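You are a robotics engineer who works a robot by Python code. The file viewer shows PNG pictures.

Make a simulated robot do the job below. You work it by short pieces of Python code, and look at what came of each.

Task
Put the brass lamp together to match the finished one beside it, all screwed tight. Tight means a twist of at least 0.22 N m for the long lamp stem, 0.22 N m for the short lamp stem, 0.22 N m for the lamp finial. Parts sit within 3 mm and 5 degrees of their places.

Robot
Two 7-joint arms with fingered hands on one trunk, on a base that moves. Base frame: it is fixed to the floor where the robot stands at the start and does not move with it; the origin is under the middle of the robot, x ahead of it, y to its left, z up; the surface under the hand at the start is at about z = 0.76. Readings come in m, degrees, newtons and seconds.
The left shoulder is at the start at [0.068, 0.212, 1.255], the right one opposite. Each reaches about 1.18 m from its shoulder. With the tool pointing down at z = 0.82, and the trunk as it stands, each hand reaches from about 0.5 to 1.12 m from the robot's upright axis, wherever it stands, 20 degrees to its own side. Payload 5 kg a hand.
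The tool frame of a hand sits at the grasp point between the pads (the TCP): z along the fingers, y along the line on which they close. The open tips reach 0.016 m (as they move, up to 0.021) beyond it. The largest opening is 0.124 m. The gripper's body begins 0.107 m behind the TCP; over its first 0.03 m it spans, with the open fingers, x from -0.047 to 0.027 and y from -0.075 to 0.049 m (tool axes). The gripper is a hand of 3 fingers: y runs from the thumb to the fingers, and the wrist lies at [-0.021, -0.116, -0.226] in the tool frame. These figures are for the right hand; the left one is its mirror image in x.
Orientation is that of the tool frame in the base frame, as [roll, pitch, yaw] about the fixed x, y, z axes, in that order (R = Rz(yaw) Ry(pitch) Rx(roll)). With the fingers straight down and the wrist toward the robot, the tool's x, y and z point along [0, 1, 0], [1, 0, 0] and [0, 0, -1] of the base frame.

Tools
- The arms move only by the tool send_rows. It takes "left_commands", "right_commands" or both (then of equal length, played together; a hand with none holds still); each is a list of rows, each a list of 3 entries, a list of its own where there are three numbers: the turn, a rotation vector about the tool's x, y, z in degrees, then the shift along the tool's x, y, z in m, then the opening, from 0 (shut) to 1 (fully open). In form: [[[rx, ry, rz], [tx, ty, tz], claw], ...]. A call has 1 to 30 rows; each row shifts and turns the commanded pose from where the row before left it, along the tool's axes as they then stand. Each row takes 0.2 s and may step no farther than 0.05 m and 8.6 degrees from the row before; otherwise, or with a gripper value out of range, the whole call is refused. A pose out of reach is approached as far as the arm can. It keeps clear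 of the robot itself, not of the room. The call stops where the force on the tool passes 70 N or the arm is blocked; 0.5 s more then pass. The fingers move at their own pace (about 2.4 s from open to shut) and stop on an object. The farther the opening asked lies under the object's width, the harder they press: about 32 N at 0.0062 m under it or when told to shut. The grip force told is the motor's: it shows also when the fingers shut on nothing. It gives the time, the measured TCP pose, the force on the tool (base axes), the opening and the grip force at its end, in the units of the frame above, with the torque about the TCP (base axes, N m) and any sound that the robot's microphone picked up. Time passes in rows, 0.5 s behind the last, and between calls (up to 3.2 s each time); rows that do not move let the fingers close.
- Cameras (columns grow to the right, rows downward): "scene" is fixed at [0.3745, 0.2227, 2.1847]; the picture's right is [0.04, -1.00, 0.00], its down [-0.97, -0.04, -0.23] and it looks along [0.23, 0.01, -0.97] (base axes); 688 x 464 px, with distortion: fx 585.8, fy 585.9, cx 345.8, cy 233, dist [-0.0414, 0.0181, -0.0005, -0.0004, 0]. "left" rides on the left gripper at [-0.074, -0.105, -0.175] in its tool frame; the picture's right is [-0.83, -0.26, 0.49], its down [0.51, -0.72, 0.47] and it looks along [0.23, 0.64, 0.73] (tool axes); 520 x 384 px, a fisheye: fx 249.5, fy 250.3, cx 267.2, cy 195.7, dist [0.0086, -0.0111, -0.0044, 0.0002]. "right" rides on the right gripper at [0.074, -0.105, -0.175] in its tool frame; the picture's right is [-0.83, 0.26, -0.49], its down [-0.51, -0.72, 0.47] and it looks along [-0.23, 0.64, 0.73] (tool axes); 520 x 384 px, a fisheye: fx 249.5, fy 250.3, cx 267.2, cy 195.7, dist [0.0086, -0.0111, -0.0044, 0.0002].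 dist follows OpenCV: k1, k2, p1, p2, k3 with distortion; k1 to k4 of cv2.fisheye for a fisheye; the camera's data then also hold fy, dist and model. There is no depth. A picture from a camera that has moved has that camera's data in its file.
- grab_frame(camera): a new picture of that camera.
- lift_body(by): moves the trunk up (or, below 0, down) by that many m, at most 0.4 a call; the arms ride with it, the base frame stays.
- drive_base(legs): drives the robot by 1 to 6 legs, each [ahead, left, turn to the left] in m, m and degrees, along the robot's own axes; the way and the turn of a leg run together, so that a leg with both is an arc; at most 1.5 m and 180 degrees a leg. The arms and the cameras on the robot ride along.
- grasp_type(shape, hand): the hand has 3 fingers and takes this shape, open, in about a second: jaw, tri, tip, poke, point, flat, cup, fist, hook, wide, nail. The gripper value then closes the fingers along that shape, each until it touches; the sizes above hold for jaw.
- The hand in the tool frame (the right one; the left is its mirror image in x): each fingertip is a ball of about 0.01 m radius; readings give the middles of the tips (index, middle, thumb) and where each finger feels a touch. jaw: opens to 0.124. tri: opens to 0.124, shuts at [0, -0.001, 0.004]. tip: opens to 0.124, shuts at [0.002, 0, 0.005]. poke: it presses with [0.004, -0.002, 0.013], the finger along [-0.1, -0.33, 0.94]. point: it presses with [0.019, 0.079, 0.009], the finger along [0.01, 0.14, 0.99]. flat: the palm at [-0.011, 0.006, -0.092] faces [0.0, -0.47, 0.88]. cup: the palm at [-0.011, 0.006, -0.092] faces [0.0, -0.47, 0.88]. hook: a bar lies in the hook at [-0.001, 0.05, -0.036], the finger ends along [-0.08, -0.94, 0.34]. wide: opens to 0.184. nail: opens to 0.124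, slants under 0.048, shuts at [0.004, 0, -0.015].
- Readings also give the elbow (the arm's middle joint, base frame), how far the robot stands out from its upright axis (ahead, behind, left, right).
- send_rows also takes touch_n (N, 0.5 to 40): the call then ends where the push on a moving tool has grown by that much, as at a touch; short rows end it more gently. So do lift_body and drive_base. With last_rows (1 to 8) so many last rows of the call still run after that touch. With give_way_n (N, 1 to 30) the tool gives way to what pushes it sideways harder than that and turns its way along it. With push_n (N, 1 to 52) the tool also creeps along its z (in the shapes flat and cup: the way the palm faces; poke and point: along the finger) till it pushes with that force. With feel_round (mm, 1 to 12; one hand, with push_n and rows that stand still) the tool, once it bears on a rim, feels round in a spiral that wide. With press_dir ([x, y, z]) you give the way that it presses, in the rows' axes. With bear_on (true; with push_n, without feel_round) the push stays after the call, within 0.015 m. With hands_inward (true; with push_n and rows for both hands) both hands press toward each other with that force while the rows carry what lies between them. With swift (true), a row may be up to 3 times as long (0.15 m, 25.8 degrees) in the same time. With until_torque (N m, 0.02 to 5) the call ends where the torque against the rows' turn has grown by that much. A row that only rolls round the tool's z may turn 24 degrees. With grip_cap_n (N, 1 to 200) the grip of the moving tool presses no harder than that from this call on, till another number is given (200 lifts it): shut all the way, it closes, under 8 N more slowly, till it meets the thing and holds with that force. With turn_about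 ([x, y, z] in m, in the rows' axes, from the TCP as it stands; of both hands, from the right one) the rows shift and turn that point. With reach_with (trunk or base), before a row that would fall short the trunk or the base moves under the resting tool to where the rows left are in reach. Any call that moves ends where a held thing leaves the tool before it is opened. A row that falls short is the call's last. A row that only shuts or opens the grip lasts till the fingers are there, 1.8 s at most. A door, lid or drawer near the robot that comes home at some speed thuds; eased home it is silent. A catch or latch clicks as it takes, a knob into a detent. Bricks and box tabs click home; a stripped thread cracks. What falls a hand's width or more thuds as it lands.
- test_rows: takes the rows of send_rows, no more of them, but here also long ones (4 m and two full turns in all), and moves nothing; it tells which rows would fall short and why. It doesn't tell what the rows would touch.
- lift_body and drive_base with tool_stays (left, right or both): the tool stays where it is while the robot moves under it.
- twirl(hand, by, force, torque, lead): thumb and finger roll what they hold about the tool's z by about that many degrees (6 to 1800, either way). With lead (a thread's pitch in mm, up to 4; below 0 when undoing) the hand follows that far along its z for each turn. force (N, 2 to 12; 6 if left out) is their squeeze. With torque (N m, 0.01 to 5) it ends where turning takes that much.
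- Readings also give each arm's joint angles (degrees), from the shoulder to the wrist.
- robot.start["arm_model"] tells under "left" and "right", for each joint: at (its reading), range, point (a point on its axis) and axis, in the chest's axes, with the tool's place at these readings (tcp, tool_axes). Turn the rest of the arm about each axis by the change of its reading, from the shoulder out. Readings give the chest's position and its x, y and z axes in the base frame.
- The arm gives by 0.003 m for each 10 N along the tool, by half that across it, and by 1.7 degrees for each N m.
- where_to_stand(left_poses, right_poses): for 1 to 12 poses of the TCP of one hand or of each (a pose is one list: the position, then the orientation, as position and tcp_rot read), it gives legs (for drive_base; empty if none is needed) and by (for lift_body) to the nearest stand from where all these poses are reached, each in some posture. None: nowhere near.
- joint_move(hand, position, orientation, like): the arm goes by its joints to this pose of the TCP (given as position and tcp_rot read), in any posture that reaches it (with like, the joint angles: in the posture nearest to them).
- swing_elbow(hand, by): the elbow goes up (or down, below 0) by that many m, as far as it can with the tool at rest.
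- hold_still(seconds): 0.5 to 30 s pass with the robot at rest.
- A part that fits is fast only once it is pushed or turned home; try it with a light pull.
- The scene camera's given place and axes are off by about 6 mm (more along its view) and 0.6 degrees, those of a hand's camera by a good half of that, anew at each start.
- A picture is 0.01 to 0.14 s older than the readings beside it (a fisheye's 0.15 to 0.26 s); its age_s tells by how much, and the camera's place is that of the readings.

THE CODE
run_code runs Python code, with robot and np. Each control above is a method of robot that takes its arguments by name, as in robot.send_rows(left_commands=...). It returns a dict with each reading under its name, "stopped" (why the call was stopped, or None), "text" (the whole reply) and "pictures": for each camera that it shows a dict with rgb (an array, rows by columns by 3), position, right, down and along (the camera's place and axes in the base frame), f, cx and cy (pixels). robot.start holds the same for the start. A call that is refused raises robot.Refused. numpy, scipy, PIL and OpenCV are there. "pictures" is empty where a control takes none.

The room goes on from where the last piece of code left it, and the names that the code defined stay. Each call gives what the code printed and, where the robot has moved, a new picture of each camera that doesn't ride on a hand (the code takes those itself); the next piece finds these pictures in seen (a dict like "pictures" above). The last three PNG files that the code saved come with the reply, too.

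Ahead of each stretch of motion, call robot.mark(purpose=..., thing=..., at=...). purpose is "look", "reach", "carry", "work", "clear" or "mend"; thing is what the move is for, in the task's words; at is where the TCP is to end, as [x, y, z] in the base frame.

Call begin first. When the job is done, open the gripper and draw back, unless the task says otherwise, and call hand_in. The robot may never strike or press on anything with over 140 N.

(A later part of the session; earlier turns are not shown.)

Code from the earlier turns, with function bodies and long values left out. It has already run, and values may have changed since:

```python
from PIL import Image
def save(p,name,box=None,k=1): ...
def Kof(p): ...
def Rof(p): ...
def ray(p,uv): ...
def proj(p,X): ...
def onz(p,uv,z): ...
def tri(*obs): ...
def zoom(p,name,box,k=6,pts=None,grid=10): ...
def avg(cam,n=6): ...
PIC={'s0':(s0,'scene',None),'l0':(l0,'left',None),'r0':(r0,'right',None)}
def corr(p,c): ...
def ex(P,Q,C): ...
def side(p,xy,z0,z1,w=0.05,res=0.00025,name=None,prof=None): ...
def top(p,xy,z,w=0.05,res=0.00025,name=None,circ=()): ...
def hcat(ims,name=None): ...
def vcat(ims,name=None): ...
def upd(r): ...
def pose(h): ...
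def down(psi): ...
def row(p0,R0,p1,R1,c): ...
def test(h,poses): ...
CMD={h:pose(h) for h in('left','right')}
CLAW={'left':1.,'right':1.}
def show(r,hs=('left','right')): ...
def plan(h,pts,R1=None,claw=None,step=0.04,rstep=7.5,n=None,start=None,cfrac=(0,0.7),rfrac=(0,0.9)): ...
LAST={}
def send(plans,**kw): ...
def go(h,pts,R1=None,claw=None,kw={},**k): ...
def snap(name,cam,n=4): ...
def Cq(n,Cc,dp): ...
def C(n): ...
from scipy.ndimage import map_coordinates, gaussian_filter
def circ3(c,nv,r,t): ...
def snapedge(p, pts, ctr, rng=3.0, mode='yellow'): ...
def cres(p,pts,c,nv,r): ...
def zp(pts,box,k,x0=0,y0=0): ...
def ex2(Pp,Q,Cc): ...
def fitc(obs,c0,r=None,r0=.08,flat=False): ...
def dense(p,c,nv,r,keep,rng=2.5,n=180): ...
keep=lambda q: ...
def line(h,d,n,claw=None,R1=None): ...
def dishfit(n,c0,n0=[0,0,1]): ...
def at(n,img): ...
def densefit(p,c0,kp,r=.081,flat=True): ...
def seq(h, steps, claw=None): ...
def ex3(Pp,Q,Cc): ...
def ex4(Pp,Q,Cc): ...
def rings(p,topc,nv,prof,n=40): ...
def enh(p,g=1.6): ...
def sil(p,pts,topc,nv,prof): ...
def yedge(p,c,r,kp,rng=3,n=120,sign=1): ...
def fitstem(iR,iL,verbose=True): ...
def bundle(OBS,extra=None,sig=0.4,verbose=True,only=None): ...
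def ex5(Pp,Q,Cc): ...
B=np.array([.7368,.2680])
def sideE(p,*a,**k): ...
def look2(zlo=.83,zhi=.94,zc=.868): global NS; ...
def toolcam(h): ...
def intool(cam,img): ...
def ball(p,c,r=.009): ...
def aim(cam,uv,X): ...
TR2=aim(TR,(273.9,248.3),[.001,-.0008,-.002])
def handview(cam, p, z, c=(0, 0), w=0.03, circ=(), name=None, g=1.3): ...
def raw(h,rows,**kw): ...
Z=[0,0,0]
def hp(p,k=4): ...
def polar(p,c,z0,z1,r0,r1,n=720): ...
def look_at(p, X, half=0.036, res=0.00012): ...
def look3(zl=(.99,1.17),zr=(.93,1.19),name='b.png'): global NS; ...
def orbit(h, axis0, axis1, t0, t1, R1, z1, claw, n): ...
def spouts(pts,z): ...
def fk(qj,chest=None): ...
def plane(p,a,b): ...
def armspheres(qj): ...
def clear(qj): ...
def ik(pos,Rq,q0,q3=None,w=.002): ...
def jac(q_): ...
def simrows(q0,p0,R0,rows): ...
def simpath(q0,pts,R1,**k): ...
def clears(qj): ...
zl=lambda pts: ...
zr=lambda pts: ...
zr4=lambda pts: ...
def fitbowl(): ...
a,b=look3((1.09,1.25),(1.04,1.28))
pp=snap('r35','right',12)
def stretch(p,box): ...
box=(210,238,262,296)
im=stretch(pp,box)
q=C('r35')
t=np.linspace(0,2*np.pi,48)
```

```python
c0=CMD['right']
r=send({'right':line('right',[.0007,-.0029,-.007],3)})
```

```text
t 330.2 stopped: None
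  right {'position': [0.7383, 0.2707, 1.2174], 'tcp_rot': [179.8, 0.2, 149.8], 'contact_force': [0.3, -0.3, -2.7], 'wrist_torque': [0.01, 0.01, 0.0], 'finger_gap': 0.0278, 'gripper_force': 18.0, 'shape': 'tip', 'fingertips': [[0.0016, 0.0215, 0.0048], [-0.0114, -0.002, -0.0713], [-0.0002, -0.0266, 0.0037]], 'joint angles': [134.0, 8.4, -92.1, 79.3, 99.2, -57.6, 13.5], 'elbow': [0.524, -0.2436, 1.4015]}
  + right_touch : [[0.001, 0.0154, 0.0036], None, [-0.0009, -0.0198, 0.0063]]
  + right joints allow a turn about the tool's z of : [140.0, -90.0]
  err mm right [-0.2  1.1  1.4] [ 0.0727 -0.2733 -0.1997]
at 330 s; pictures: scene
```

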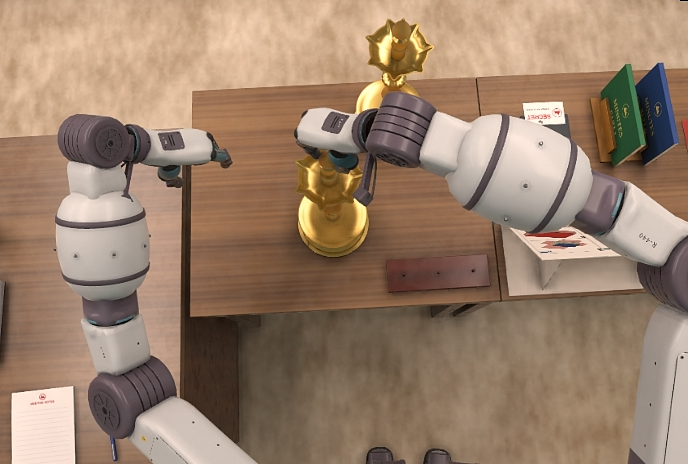

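```python
pp=snap('r36','right',12); l41=snap('l41','left',6); q=C('r36')
im=stretch(pp,box)
hcat([side(C('l41'),B,1.10,1.23,.03,.00016),zoom(im,None,box,14,grid=5,pts=np.r_[proj(q,circ3(np.r_[B+[0,-.001],1.163],[0,0,1],.0147,t)),proj(q,circ3(np.r_[B+[0,-.001],1.1455],[0,0,1],.0133,t))]),sideE(q,B,1.07,1.26,.025,.00023)],'a.png')
```

```text
r36 cam in tool [ 0.0743 -0.1061 -0.175 ] [-0.2306  0.6407  0.7324]
l41 cam in tool [-0.0727 -0.1067 -0.1761] [0.2297 0.6395 0.7337]
at 330 s; pictures: a.png
```

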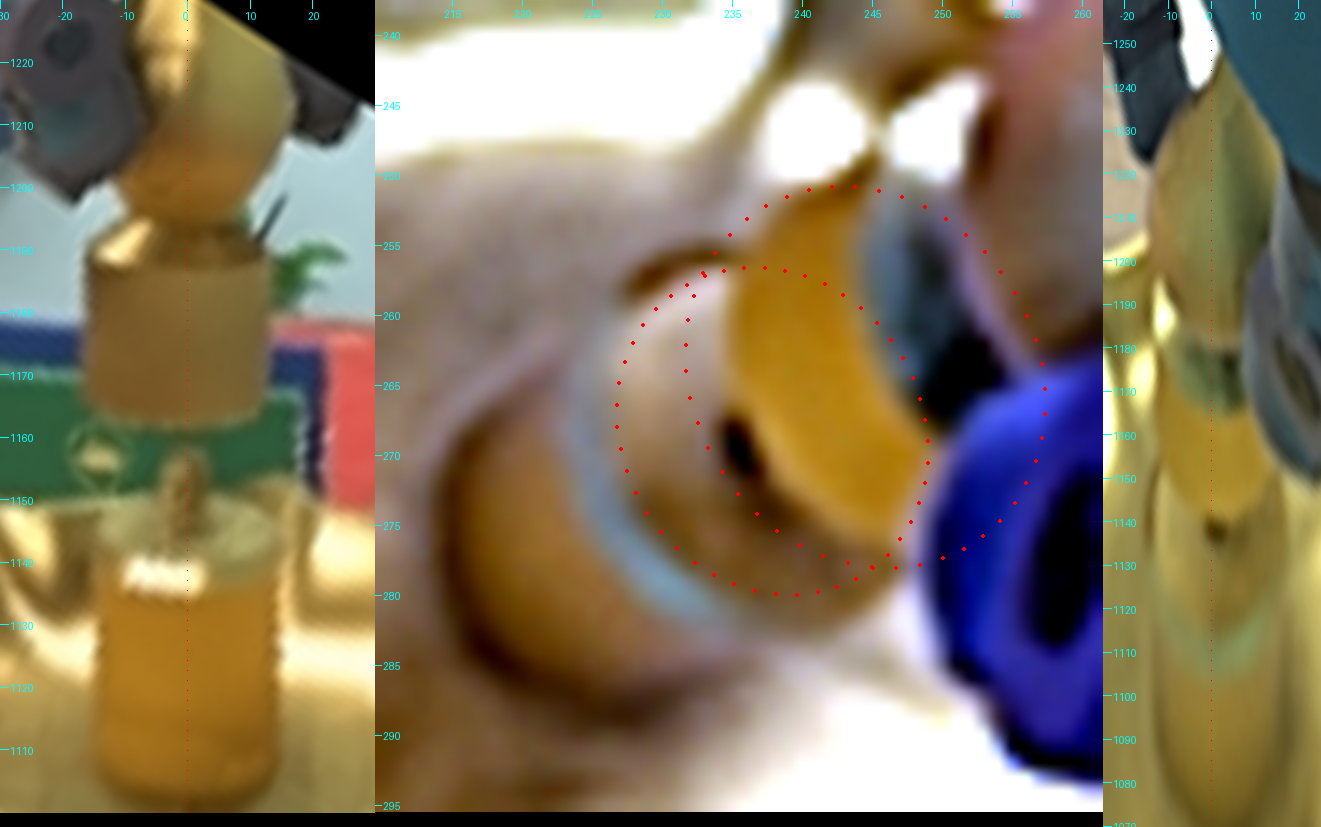

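```python
print(pose('right'))
print(CMD['right'])
print(CLAW)
```

```text
(array([0.7383, 0.2707, 1.2174]), Rotation.from_matrix(array([[-0.8643,  0.503 ,  0.0048],
                            [ 0.503 ,  0.8643,  0.0013],
                            [-0.0035,  0.0035, -1.    ]])))
(array([0.7385, 0.2696, 1.216 ]), Rotation.from_matrix(array([[-0.866,  0.5  ,  0.   ],
                            [ 0.5  ,  0.866,  0.   ],
                            [ 0.   ,  0.   , -1.   ]])))
{'left': 0.62, 'right': 0.0}
at 330 s; pictures: none, as the robot has not moved
```

```python
a,b=look3((1.12,1.23),(1.12,1.23))
print(a,b)
Image.fromarray(PIC[b][0]['rgb']).resize((1040,768)).save('a.png')
```

```text
rr10 cam in tool [ 0.0743 -0.1061 -0.175 ] [-0.2306  0.6407  0.7324]
ll10 cam in tool [-0.0727 -0.1067 -0.1761] [0.2297 0.6395 0.7337]
rr10 ll10
at 330 s; pictures: b.png, a.png
```

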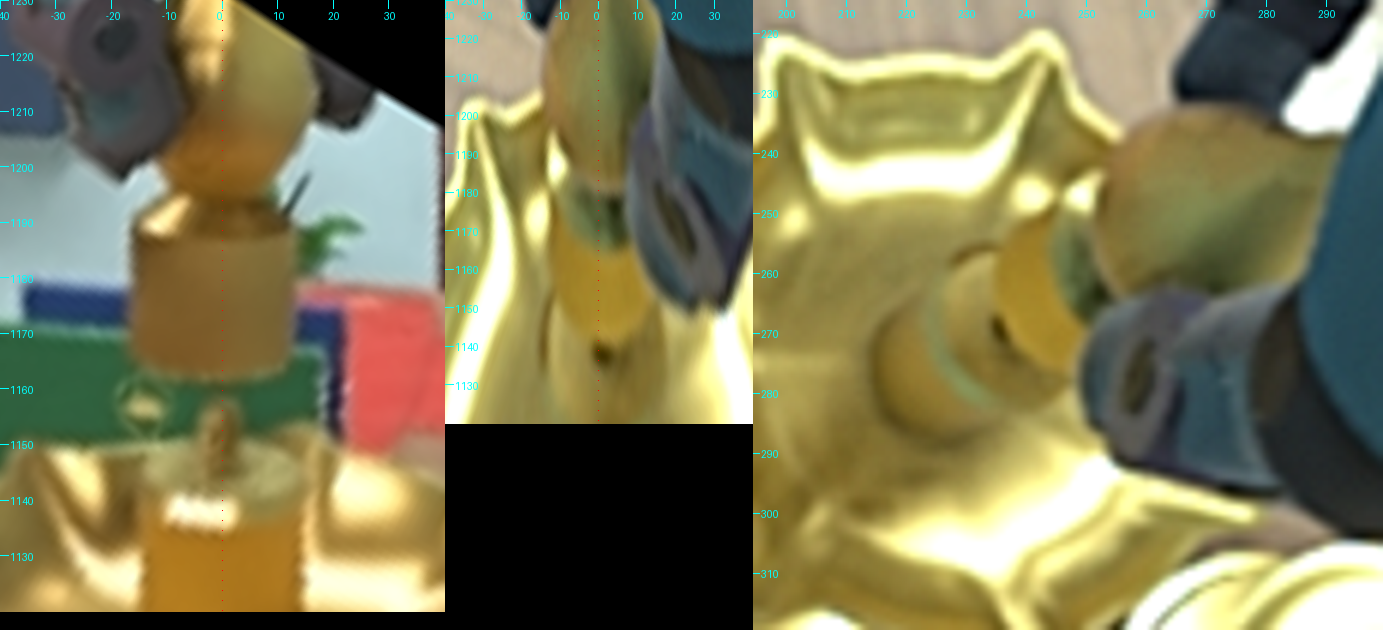

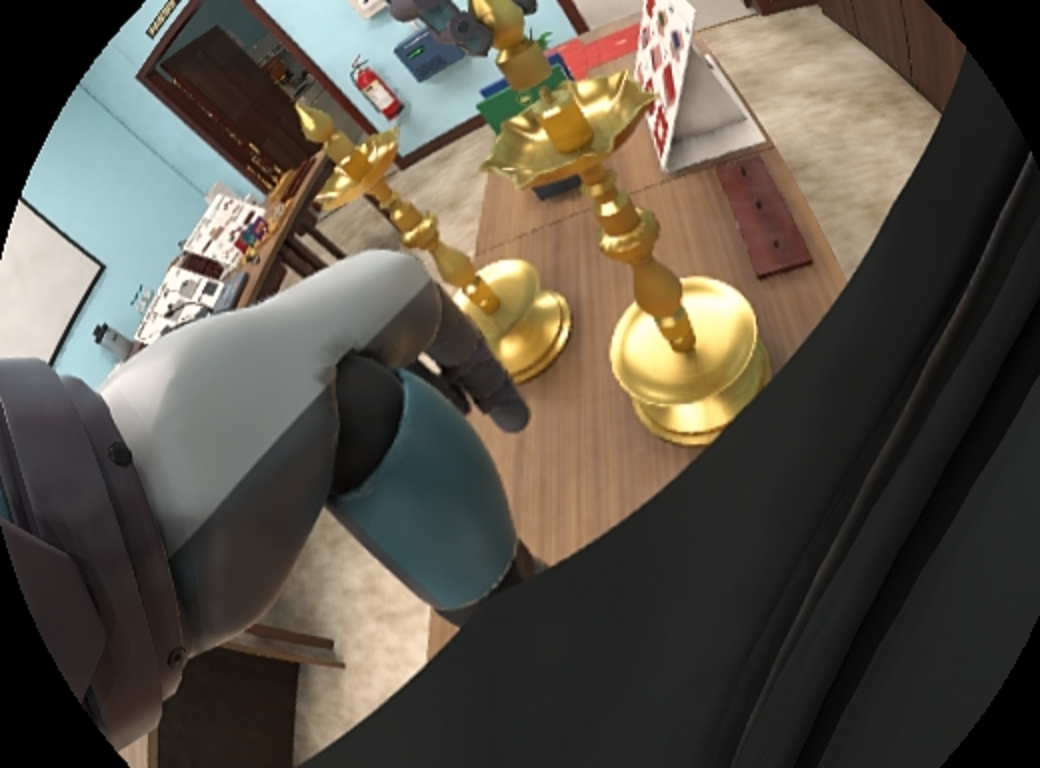

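```python
robot.mark(purpose='carry',thing='lamp finial',at=[0.7373,0.2692,1.2])
r=send({'right':seq('right',[((-0.0012,-0.0005,-0.002),2),((0,0,-0.018),10)],0.0)},touch_n=5)
```

```text
t 332.8 stopped: stopped in row 11 (right hand): the force on the tool changed by as much as was asked; the commanded pose now lies on the row's line, as far along as the tool got
  right {'position': [0.7374, 0.271, 1.2034], 'tcp_rot': [-180.0, 0.2, 150.0], 'contact_force': [1.0, 2.2, -1.6], 'wrist_torque': [-0.05, 0.0, 0.04], 'finger_gap': 0.0271, 'gripper_force': 18.1, 'shape': 'tip', 'fingertips': [[0.0024, 0.0229, 0.0058], [-0.0114, -0.002, -0.0713], [0.0009, -0.0268, 0.0032]], 'joint angles': [133.5, 8.5, -93.0, 80.1, 98.7, -56.6, 14.0], 'elbow': [0.5251, -0.2484, 1.3997]}
  + right_touch : [[0.0009, 0.0166, 0.0057], None, [-0.0012, -0.0197, 0.0056]]
  + right joints allow a turn about the tool's z of : [140.0, -90.0]
  + stopped in row 11 (right hand) : the force on the tool changed by as much as was asked; the commanded pose now lies on the row's line, as far along as the tool got
  err mm right [0.1 1.9 7.4] [-0.1    -0.1732 -0.    ]
at 333 s; pictures: scene
```

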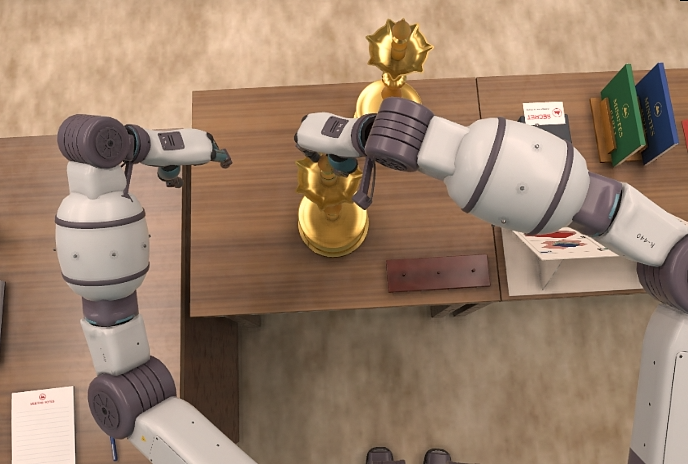

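```python
a,b=look3((1.12,1.23),(1.12,1.23))
print(a,b)
print(LAST['r']['text'])
```

```text
rr11 cam in tool [ 0.0751 -0.1058 -0.1756] [-0.2322  0.6412  0.7315]
ll11 cam in tool [-0.0728 -0.1068 -0.176 ] [0.2297 0.6396 0.7336]
rr11 ll11
time_s: 332.8
left_position: [0.7458, 0.5195, 1.1042]
left_tcp_rot: [-179.8, -0.2, 25.0]
left_contact_force: [0.8, 0.6, -0.1]
left_wrist_torque: [0.05, 0.02, 0.0]
left_finger_gap: 0.079
left_gripper_force: 0.0
left_shape: tip
left_fingertips: [[0.0001, 0.0479, 0.0048], [0.0131, -0.0048, -0.0564], [0.0003, -0.0493, 0.0035]]
left_joint angles: [82.8, 55.6, -23.2, 74.5, 92.1, -100.1, -53.7]
left_elbow: [0.3233, 0.6009, 1.1291]
right_position: [0.7374, 0.271, 1.2034]
right_tcp_rot: [-180.0, 0.2, 150.0]
right_contact_force: [1.0, 2.2, -1.6]
right_wrist_torque: [-0.05, 0.0, 0.04]
right_finger_gap: 0.0271
right_gripper_force: 18.1
right_shape: tip
right_fingertips: [[0.0024, 0.0229, 0.0058], [-0.0114, -0.002, -0.0713], [0.0009, -0.0268, 0.0032]]
right_touch: [[0.0009, 0.0166, 0.0057], -, [-0.0012, -0.0197, 0.0056]]
right_joint angles: [133.5, 8.5, -93.0, 80.1, 98.7, -56.6, 14.0]
right_elbow: [0.5251, -0.2484, 1.3997]
right joints allow a turn about the tool's z of: [140.0, -90.0]
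trunk travel left (down, up): [-0.449, 0.115]
robot x, y, heading: [-0.0011, -0.0015, -0.0]
stands out: [0.796, 0.26, 0.732, 0.322]
chest position: [0.0507, 0.0003, 1.264]
chest axes: [[0.9002, -0.0001, -0.4355], [-0.0001, 1.0, -0.0004], [0.4355, 0.0004, 0.9002]]
stopped in row 11 (right hand): the force on the tool changed by as much as was asked; the commanded pose now lies on the row's line, as far along as the tool got
at 333 s; pictures: b.png
```

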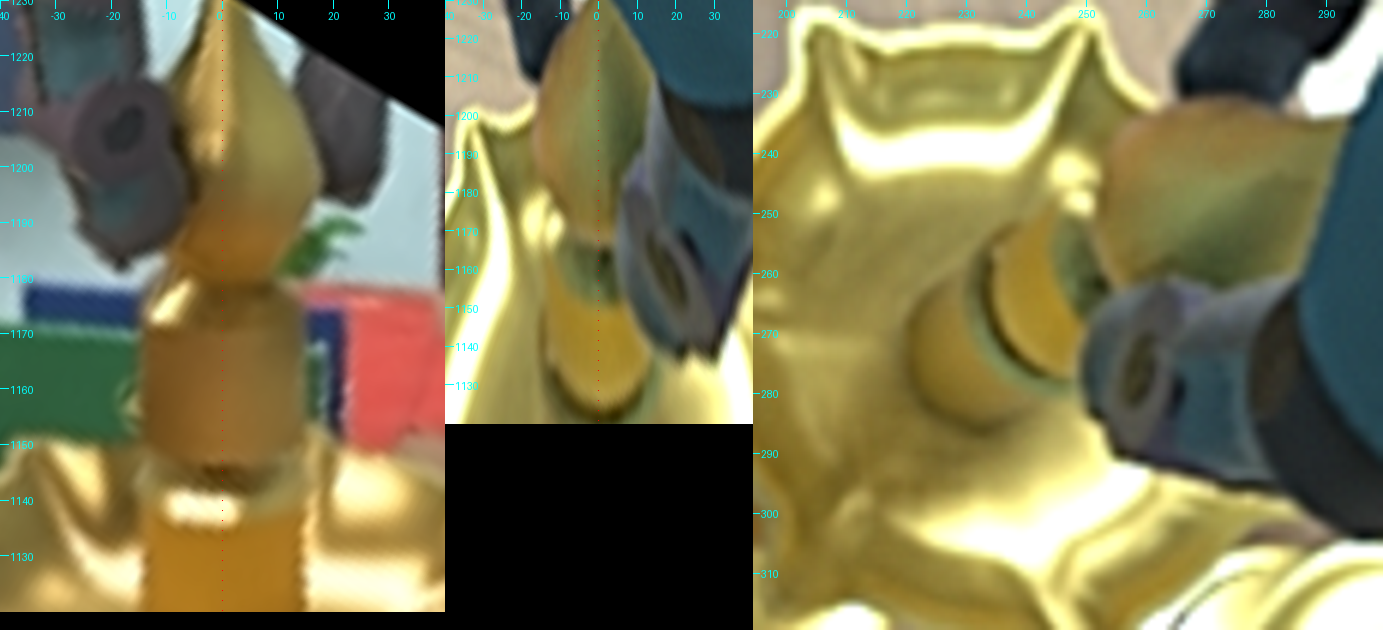

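```python
robot.mark(purpose='work',thing='lamp finial',at=[0.737,0.271,1.198])
r=upd(robot.twirl(hand='right',by=900,force=8,lead=2.0)); LAST['r']=r
show(r,['right'])
```

```text
t 378.6 stopped: None
  right {'position': [0.7373, 0.2699, 1.1989], 'tcp_rot': [179.9, 0.2, 149.8], 'contact_force': [-0.9, -0.3, -0.4], 'wrist_torque': [0.01, -0.01, 0.01], 'finger_gap': 0.0304, 'gripper_force': 0.1, 'shape': 'tip', 'fingertips': [[0.0109, 0.0267, 0.0066], [-0.0119, -0.0026, -0.0617], [-0.0092, -0.0274, 0.0033]], 'joint angles': [133.1, 8.8, -93.1, 80.6, 98.2, -56.2, 14.3], 'elbow': [0.5233, -0.2511, 1.396]}
  + fingers rolled : 898.0
  + strokes : 23
at 379 s; pictures: scene
```

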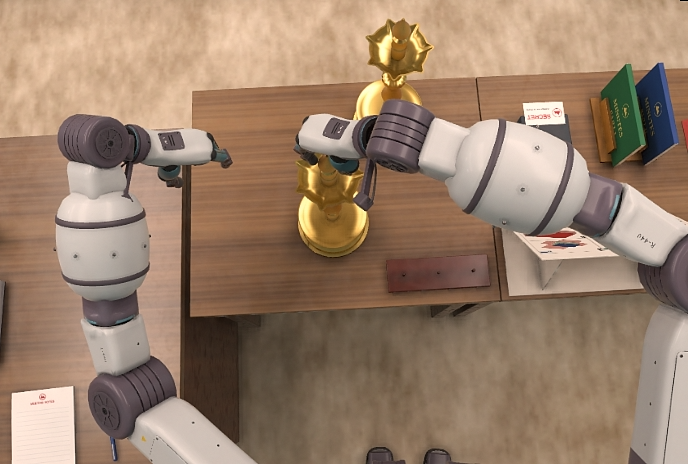

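```python
a,b=look3((1.12,1.23),(1.12,1.23))
print(a,b)
print(LAST['r']['text'][-600:])
hcat([side(C('ll11'),B,1.125,1.185,.025,.0001),side(C(b),B,1.125,1.185,.025,.0001)],'a.png')
```

```text
rr12 cam in tool [ 0.0745 -0.1066 -0.176 ] [-0.2308  0.6413  0.7317]
ll12 cam in tool [-0.0729 -0.1066 -0.1761] [0.23   0.6394 0.7337]
rr12 ll12
0.4]
right_wrist_torque: [0.01, -0.01, 0.01]
right_finger_gap: 0.0304
right_gripper_force: 0.1
right_shape: tip
right_fingertips: [[0.0109, 0.0267, 0.0066], [-0.0119, -0.0026, -0.0617], [-0.0092, -0.0274, 0.0033]]
right_joint angles: [133.1, 8.8, -93.1, 80.6, 98.2, -56.2, 14.3]
right_elbow: [0.5233, -0.2511, 1.396]
trunk travel left (down, up): [-0.449, 0.115]
robot x, y, heading: [-0.0011, -0.0015, -0.0]
stands out: [0.796, 0.26, 0.731, 0.325]
chest position: [0.0505, -0.0002, 1.264]
chest axes: [[0.9003, 0.0, -0.4353], [0.0, 1.0, 0.0], [0.4353, 0.0, 0.9003]]
fingers rolled: 898.0
strokes: 23
at 379 s; pictures: b.png, a.png
```

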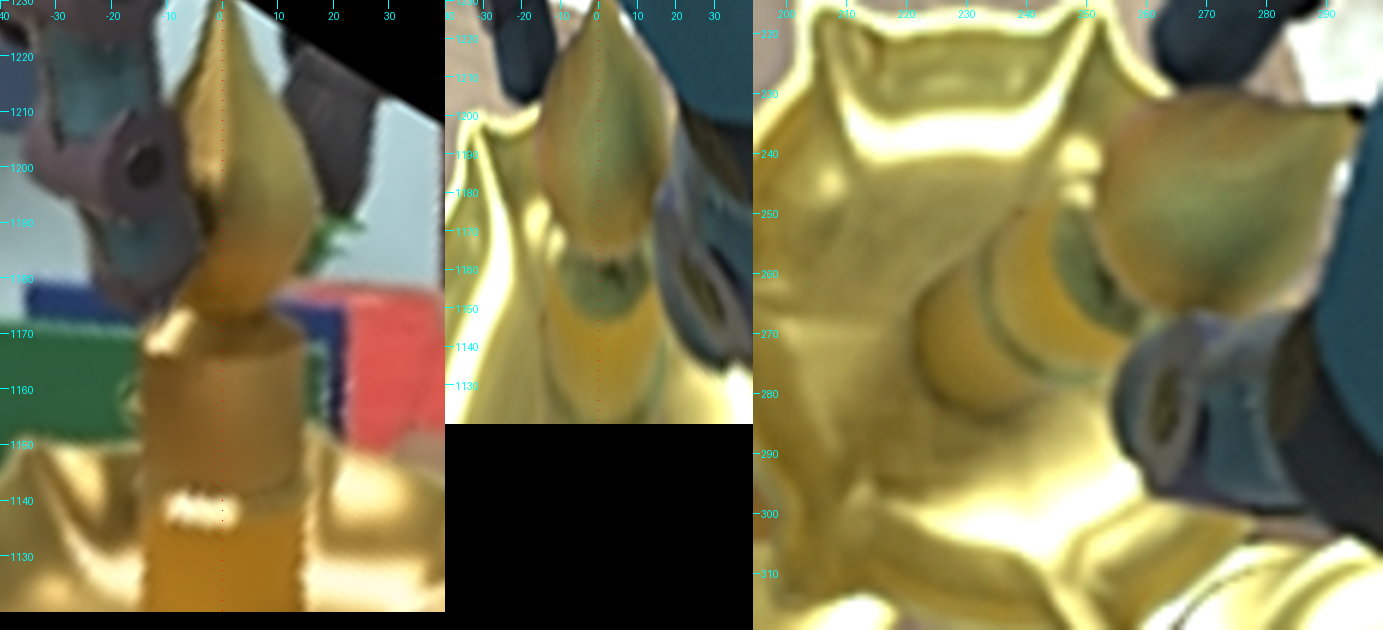

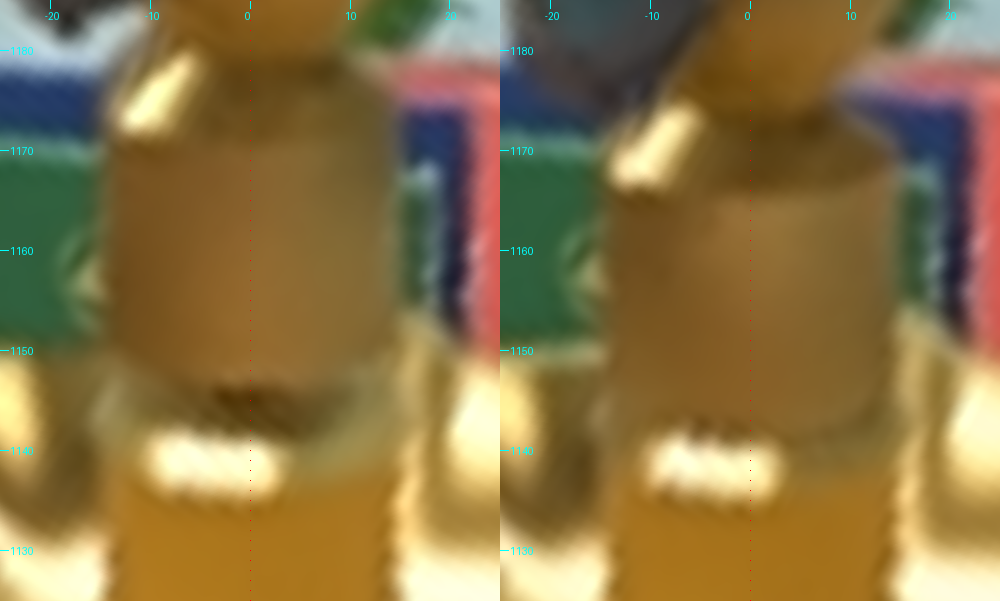

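```python
r=upd(robot.twirl(hand='right',by=170,force=8,torque=0.06,lead=2.0)); LAST['r']=r
show(r,['right'])
```

```text
t 387.6 stopped: the twist at the wrist rose to the torque asked for
  right {'position': [0.737, 0.2697, 1.1976], 'tcp_rot': [179.9, 0.2, 149.8], 'contact_force': [0.0, -0.1, 0.7], 'wrist_torque': [0.01, 0.01, 0.02], 'finger_gap': 0.041, 'gripper_force': 0.1, 'shape': 'tip', 'fingertips': [[0.002, 0.0304, 0.0041], [-0.0119, -0.0035, -0.0603], [-0.0004, -0.0317, 0.0029]], 'joint angles': [133.1, 8.8, -93.1, 80.6, 98.1, -56.1, 14.4], 'elbow': [0.5233, -0.2511, 1.396]}
  + left_mean force : [-0.03, 0.18, -0.09]
  + right_mean force : [0.09, 0.45, 0.12]
  + fingers rolled : 115.0
  + strokes : 3
at 388 s; pictures: scene
```

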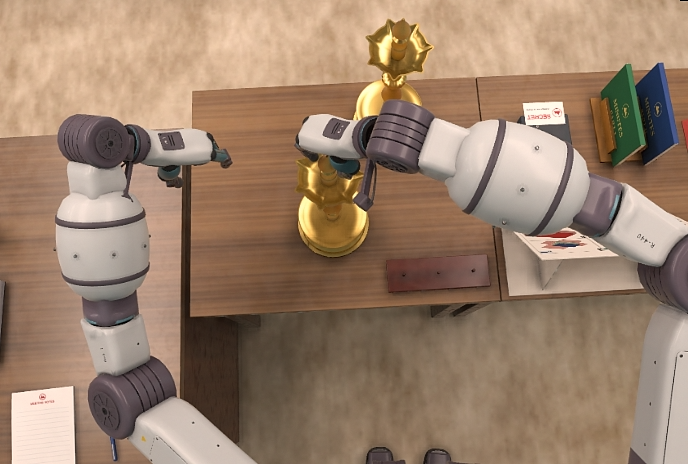

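```python
a,b=look3((1.12,1.23),(1.12,1.23))
print(a,b)
hcat([handview(TR2,PIC['rr10'][0],0.0035,circ=(0.017,)),handview(TR2,PIC[a][0],0.002,circ=(0.017,))],'a.png')
print(pose('right'))
```

```text
rr13 cam in tool [ 0.0739 -0.1078 -0.1758] [-0.2315  0.6402  0.7324]
ll13 cam in tool [-0.0728 -0.1067 -0.1761] [0.23   0.6395 0.7336]
rr13 ll13
(array([0.737 , 0.2697, 1.1976]), Rotation.from_matrix(array([[-0.8643,  0.503 ,  0.0039],
                            [ 0.503 ,  0.8643, -0.0002],
                            [-0.0035,  0.0017, -1.    ]])))
at 388 s; pictures: b.png, a.png
```

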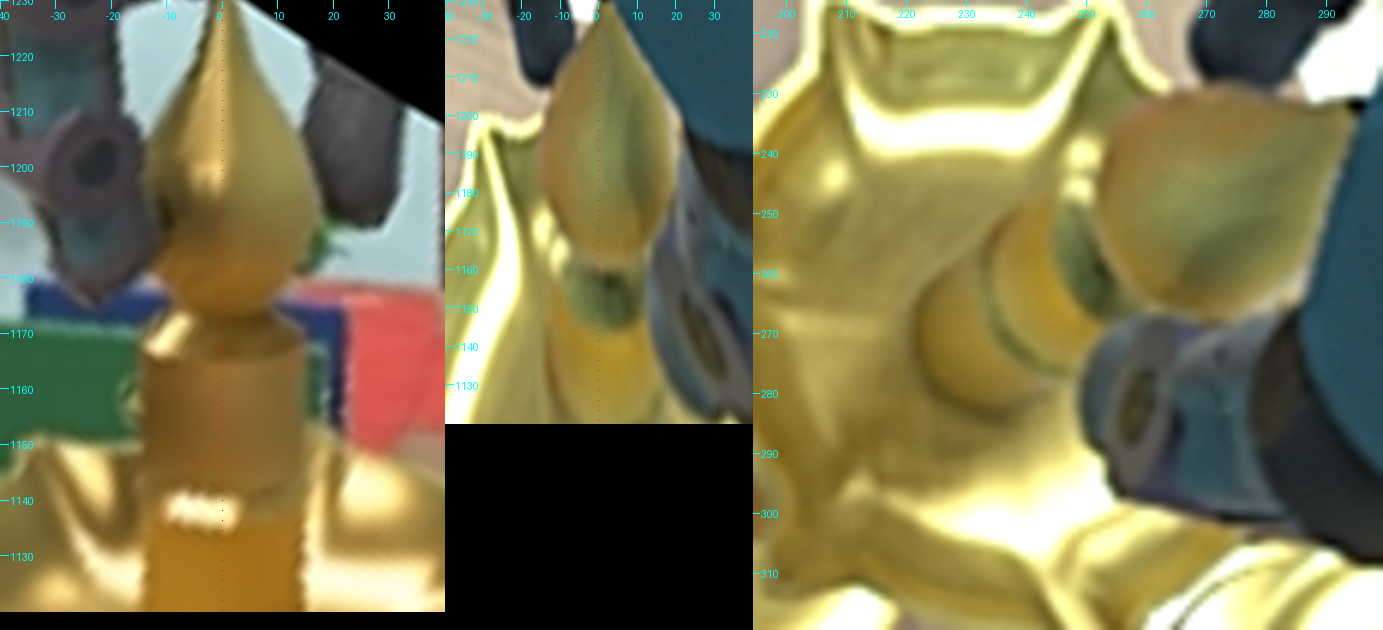

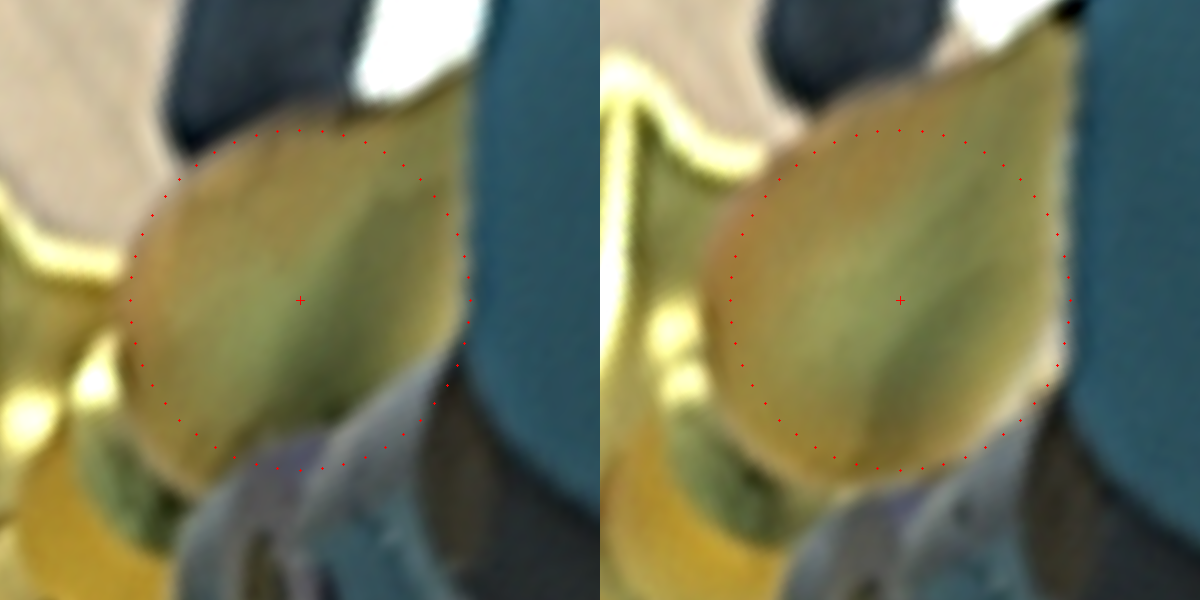

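```python
CMD['right']=pose('right'); CLAW['right']=0.33
robot.mark(purpose='work',thing='lamp finial',at=[0.7377,0.2712,1.1995])
r=raw('right',[[Z,[0.0,0.0017,-0.002],0.31],[Z,Z,0.0],[Z,Z,0.0],[Z,Z,0.0],[Z,Z,0.0],[Z,Z,0.0]],grip_cap_n=200)
```

```text
t 389.7 stopped: None
  right {'position': [0.7352, 0.2727, 1.2044], 'tcp_rot': [179.9, 0.1, 150.2], 'contact_force': [-4.6, 3.4, 4.9], 'wrist_torque': [-0.03, 0.09, 0.18], 'finger_gap': 0.0224, 'gripper_force': 31.6, 'shape': 'tip', 'fingertips': [[0.0026, 0.0193, 0.0052], [-0.0131, -0.0041, -0.0708], [0.004, -0.023, 0.0038]], 'joint angles': [133.2, 8.4, -92.7, 80.0, 98.7, -56.5, 13.7], 'elbow': [0.5251, -0.2459, 1.3975]}
  + left_mean force : [-0.14, -0.17, 0.09]
  + right_mean force : [-3.9, 0.7, 2.71]
  + right_touch : [[0.0022, 0.0136, 0.0073], None, [0.0021, -0.0165, 0.0051]]
  + right joints allow a turn about the tool's z of : [140.0, -90.0]
  err mm right [-2.6473  1.5302  4.797 ] [0.05   0.0866 0.4   ]
at 390 s; pictures: scene
```

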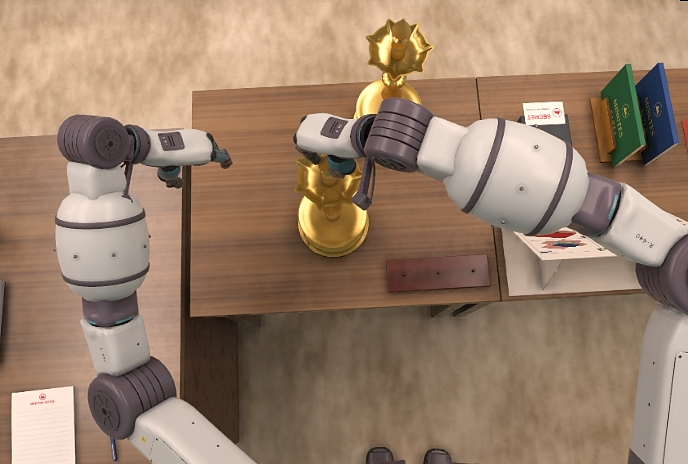

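```python
a,b=look3((1.12,1.24),(1.12,1.24))
print(a,b)
hcat([handview(TR2,PIC['rr13'][0],0.002,circ=(0.017,)),handview(TR2,PIC[a][0],0.009,circ=(0.017,))],'a.png')
hcat([side(C('ll13'),B,.75,1.24,.11,.0006),side(C(b),B,.75,1.24,.11,.0006)],'c.png')
print(pose('right'))
print(LAST['r']['text'])
```

```text
rr14 cam in tool [ 0.0736 -0.106  -0.1734] [-0.2297  0.6409  0.7324]
ll14 cam in tool [-0.0744 -0.1061 -0.1773] [0.2301 0.642  0.7314]
rr14 ll14
(array([0.7352, 0.2727, 1.2044]), Rotation.from_matrix(array([[-0.8678,  0.497 ,  0.0024],
                            [ 0.497 ,  0.8678,  0.0006],
                            [-0.0017,  0.0017, -1.    ]])))
time_s: 389.7
left_position: [0.7451, 0.5189, 1.1039]
left_tcp_rot: [-179.8, -0.2, 25.0]
left_contact_force: [0.2, -0.9, 0.2]
left_mean force: [-0.14, -0.17, 0.09]
left_wrist_torque: [0.02, 0.0, 0.01]
left_finger_gap: 0.079
left_gripper_force: 0.1
left_shape: tip
left_fingertips: [[0.0001, 0.0479, 0.0048], [0.0131, -0.0048, -0.0564], [0.0003, -0.0493, 0.0035]]
left_joint angles: [82.8, 55.6, -23.2, 74.5, 92.1, -100.1, -53.8]
left_elbow: [0.3233, 0.6009, 1.1291]
right_position: [0.7352, 0.2727, 1.2044]
right_tcp_rot: [179.9, 0.1, 150.2]
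right_contact_force: [-4.6, 3.4, 4.9]
right_mean force: [-3.9, 0.7, 2.71]
right_wrist_torque: [-0.03, 0.09, 0.18]
right_finger_gap: 0.0224
right_gripper_force: 31.6
right_shape: tip
right_fingertips: [[0.0026, 0.0193, 0.0052], [-0.0131, -0.0041, -0.0708], [0.004, -0.023, 0.0038]]
right_touch: [[0.0022, 0.0136, 0.0073], -, [0.0021, -0.0165, 0.0051]]
right_joint angles: [133.2, 8.4, -92.7, 80.0, 98.7, -56.5, 13.7]
right_elbow: [0.5251, -0.2459, 1.3975]
right joints allow a turn about the tool's z of: [140.0, -90.0]
trunk travel left (down, up): [-0.449, 0.115]
robot x, y, heading: [-0.001, -0.0015, -0.0]
stands out: [0.795, 0.26, 0.731, 0.321]
chest position: [0.0497, 0.0001, 1.2638]
chest axes: [[0.9006, 0.0, -0.4347], [0.0, 1.0, -0.0001], [0.4347, 0.0001, 0.9006]]
at 390 s; pictures: b.png, a.png, c.png
```

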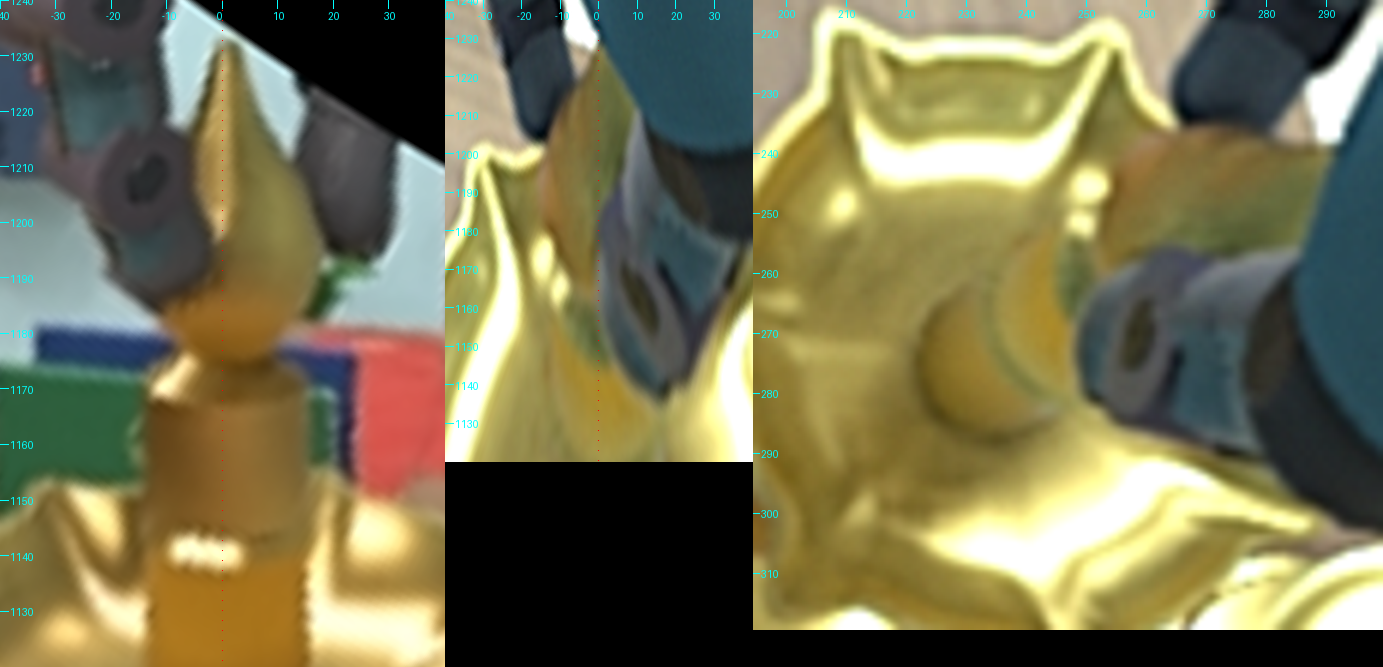

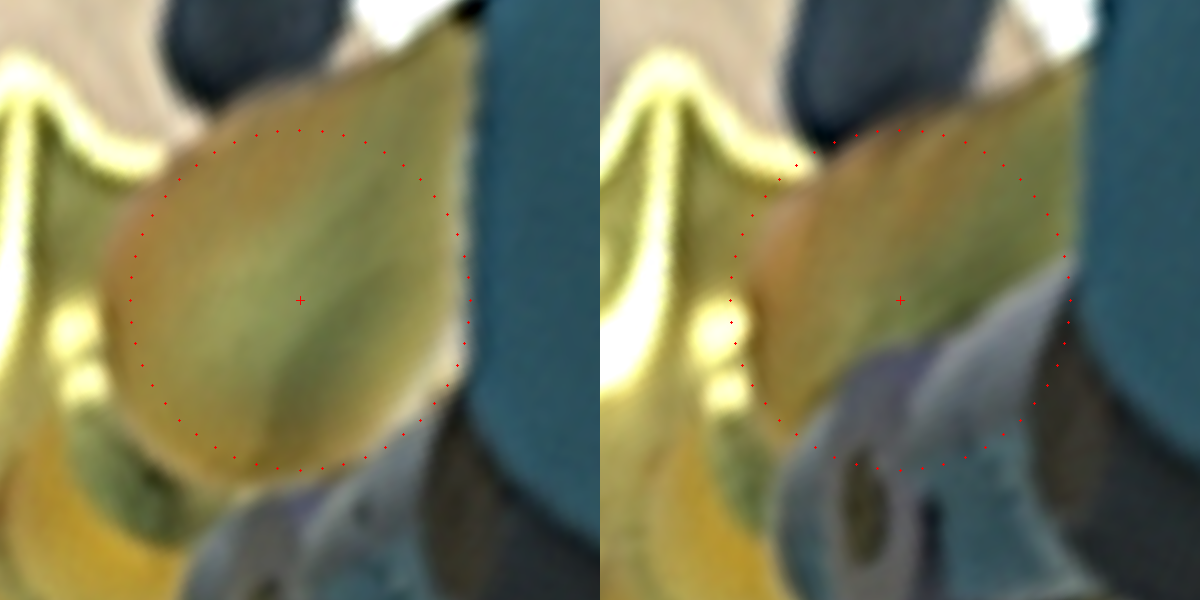

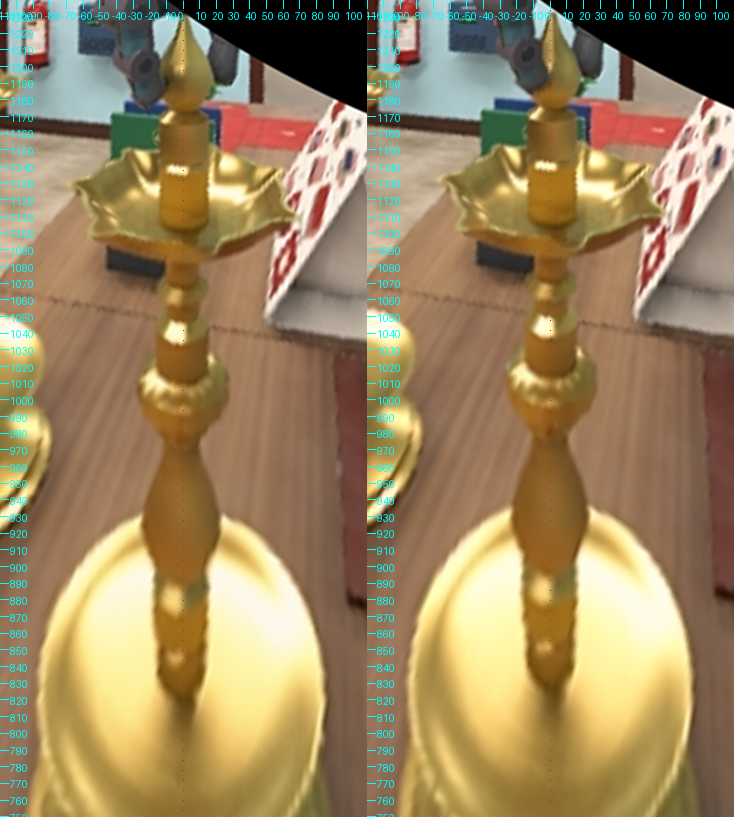

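```python
robot.mark(purpose='mend',thing='lamp finial',at=[0.7385,0.2706,1.196])
r=raw('right',[[Z,Z,0.32],[Z,[-0.0012,0,0.0035],0.32],[Z,Z,0.32]])
```

```text
t 392.4 stopped: None
  right {'position': [0.7386, 0.2715, 1.197], 'tcp_rot': [-179.9, 0.0, 150.0], 'contact_force': [0.0, 0.4, -0.2], 'wrist_torque': [0.03, 0.0, 0.02], 'finger_gap': 0.0421, 'gripper_force': 0.1, 'shape': 'tip', 'fingertips': [[0.0017, 0.0296, 0.005], [-0.0129, -0.0041, -0.0567], [-0.0006, -0.031, 0.0039]], 'joint angles': [132.6, 8.4, -92.8, 79.9, 98.2, -56.4, 13.8], 'elbow': [0.5267, -0.2473, 1.3927]}
  + right joints allow a turn about the tool's z of : [140.0, -90.0]
  err mm right [-0.2981  0.9347  0.8928] [-0.0727  0.2733  0.1997]
at 392 s; pictures: scene
```

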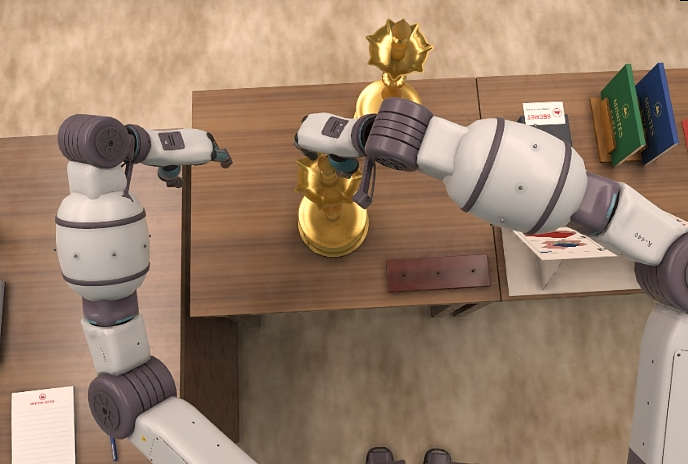

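```python
a,b=look3((1.12,1.24),(1.12,1.24))
print(a,b)
hcat([handview(TR2,PIC['rr11'][0],0.0037,circ=(0.017,)),handview(TR2,PIC[a][0],0.003,circ=(0.017,))],'a.png')
print(pose('right'))
```

```text
rr15 cam in tool [ 0.0735 -0.1064 -0.1761] [-0.2307  0.6436  0.7298]
ll15 cam in tool [-0.0746 -0.1067 -0.1754] [0.2308 0.6403 0.7326]
rr15 ll15
(array([0.7386, 0.2715, 1.197 ]), Rotation.from_matrix(array([[-0.866 ,  0.5   , -0.0009],
                            [ 0.5   ,  0.866 , -0.0015],
                            [ 0.    , -0.0017, -1.    ]])))
at 392 s; pictures: b.png, a.png
```

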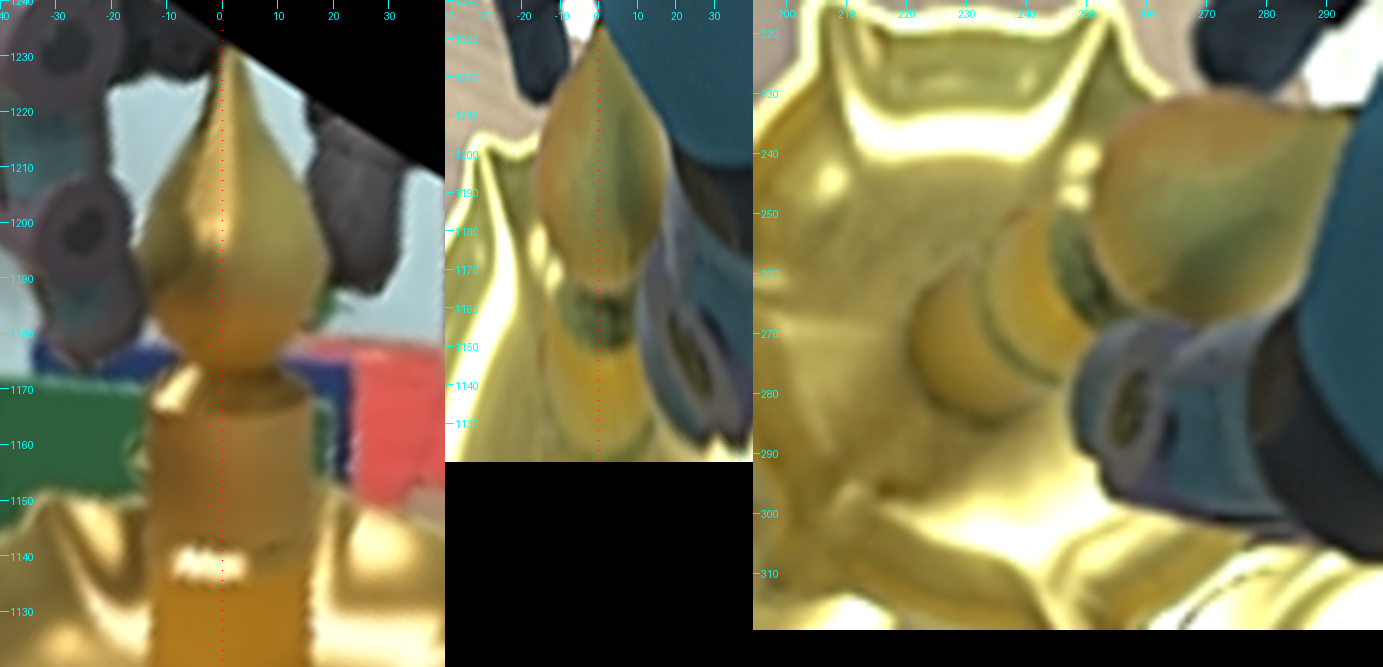

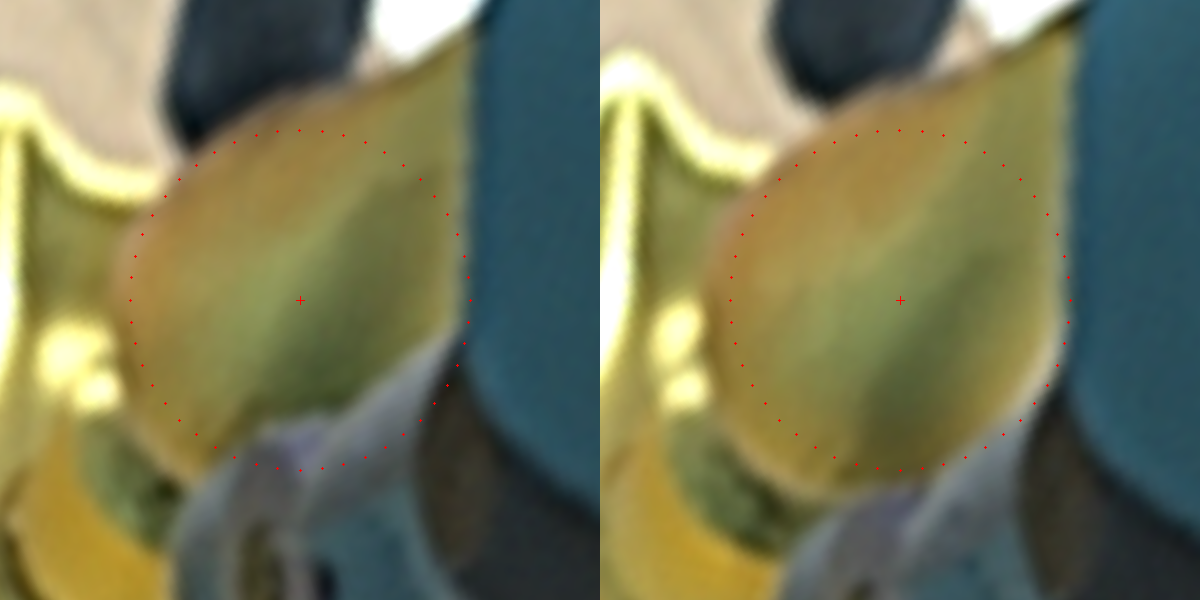

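```python
robot.mark(purpose='work',thing='lamp finial',at=[0.7383,0.2712,1.197])
r=raw('right',[[Z,Z,0.0]]*4,grip_cap_n=21)
f=np.array(r.get('right_mean force',r['right_contact_force']))
if np.hypot(f[0],f[1])<3.5 and r['right_finger_gap']>0.025:
    t0=r['right_wrist_torque'][2]
    r=raw('right',[[[0,0,2.0],Z,0.0]]*24,until_torque=float(np.clip(0.31-t0,0.1,0.33)),turn_about=[0.0015,-0.001,0])
```

```text
t 394.5 stopped: None
  right {'position': [0.7386, 0.2716, 1.1969], 'tcp_rot': [-179.9, 0.0, 150.0], 'contact_force': [0.1, 1.0, 0.2], 'wrist_torque': [0.0, 0.02, -0.01], 'finger_gap': 0.0303, 'gripper_force': 16.2, 'shape': 'tip', 'fingertips': [[0.002, 0.0217, 0.0045], [-0.012, -0.0039, -0.0702], [0.0003, -0.0283, 0.0029]], 'joint angles': [132.6, 8.4, -92.8, 79.9, 98.2, -56.4, 13.7], 'elbow': [0.5267, -0.2473, 1.3927]}
  + left_mean force : [-0.19, 0.06, 0.18]
  + right_mean force : [-0.53, -0.18, 0.02]
  + right_touch : [[0.0008, 0.0164, 0.0018], None, [0.0012, -0.0192, 0.0029]]
  + right joints allow a turn about the tool's z of : [140.0, -90.0]
  err mm right [-0.2981  1.0347  0.7928] [-0.0727  0.2733  0.1997]
t 401.1 stopped: stopped in row 17 (right hand): the torque grew by the amount asked; the commanded pose is now the measured one
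  right {'position': [0.739, 0.2728, 1.1965], 'tcp_rot': [179.9, 0.1, 118.3], 'contact_force': [-0.8, 3.9, 0.1], 'wrist_torque': [0.0, 0.02, 0.26], 'finger_gap': 0.0281, 'gripper_force': 20.8, 'shape': 'tip', 'fingertips': [[0.002, 0.0217, 0.0045], [-0.0114, -0.0033, -0.0698], [0.0005, -0.0271, 0.0031]], 'joint angles': [141.1, 5.4, -101.7, 85.0, 85.4, -60.5, 57.1], 'elbow': [0.5052, -0.2221, 1.4515]}
  + right_touch : [[-0.0002, 0.0163, 0.003], None, [0.0009, -0.0188, 0.0027]]
  + right joints allow a turn about the tool's z of : [110.0, -130.0]
  + stopped in row 17 (right hand) : the torque grew by the amount asked; the commanded pose is now the measured one
  err mm right [0.6157 3.6083 0.3945] [-0.0779  0.095  16.4998]
at 401 s; pictures: scene
```

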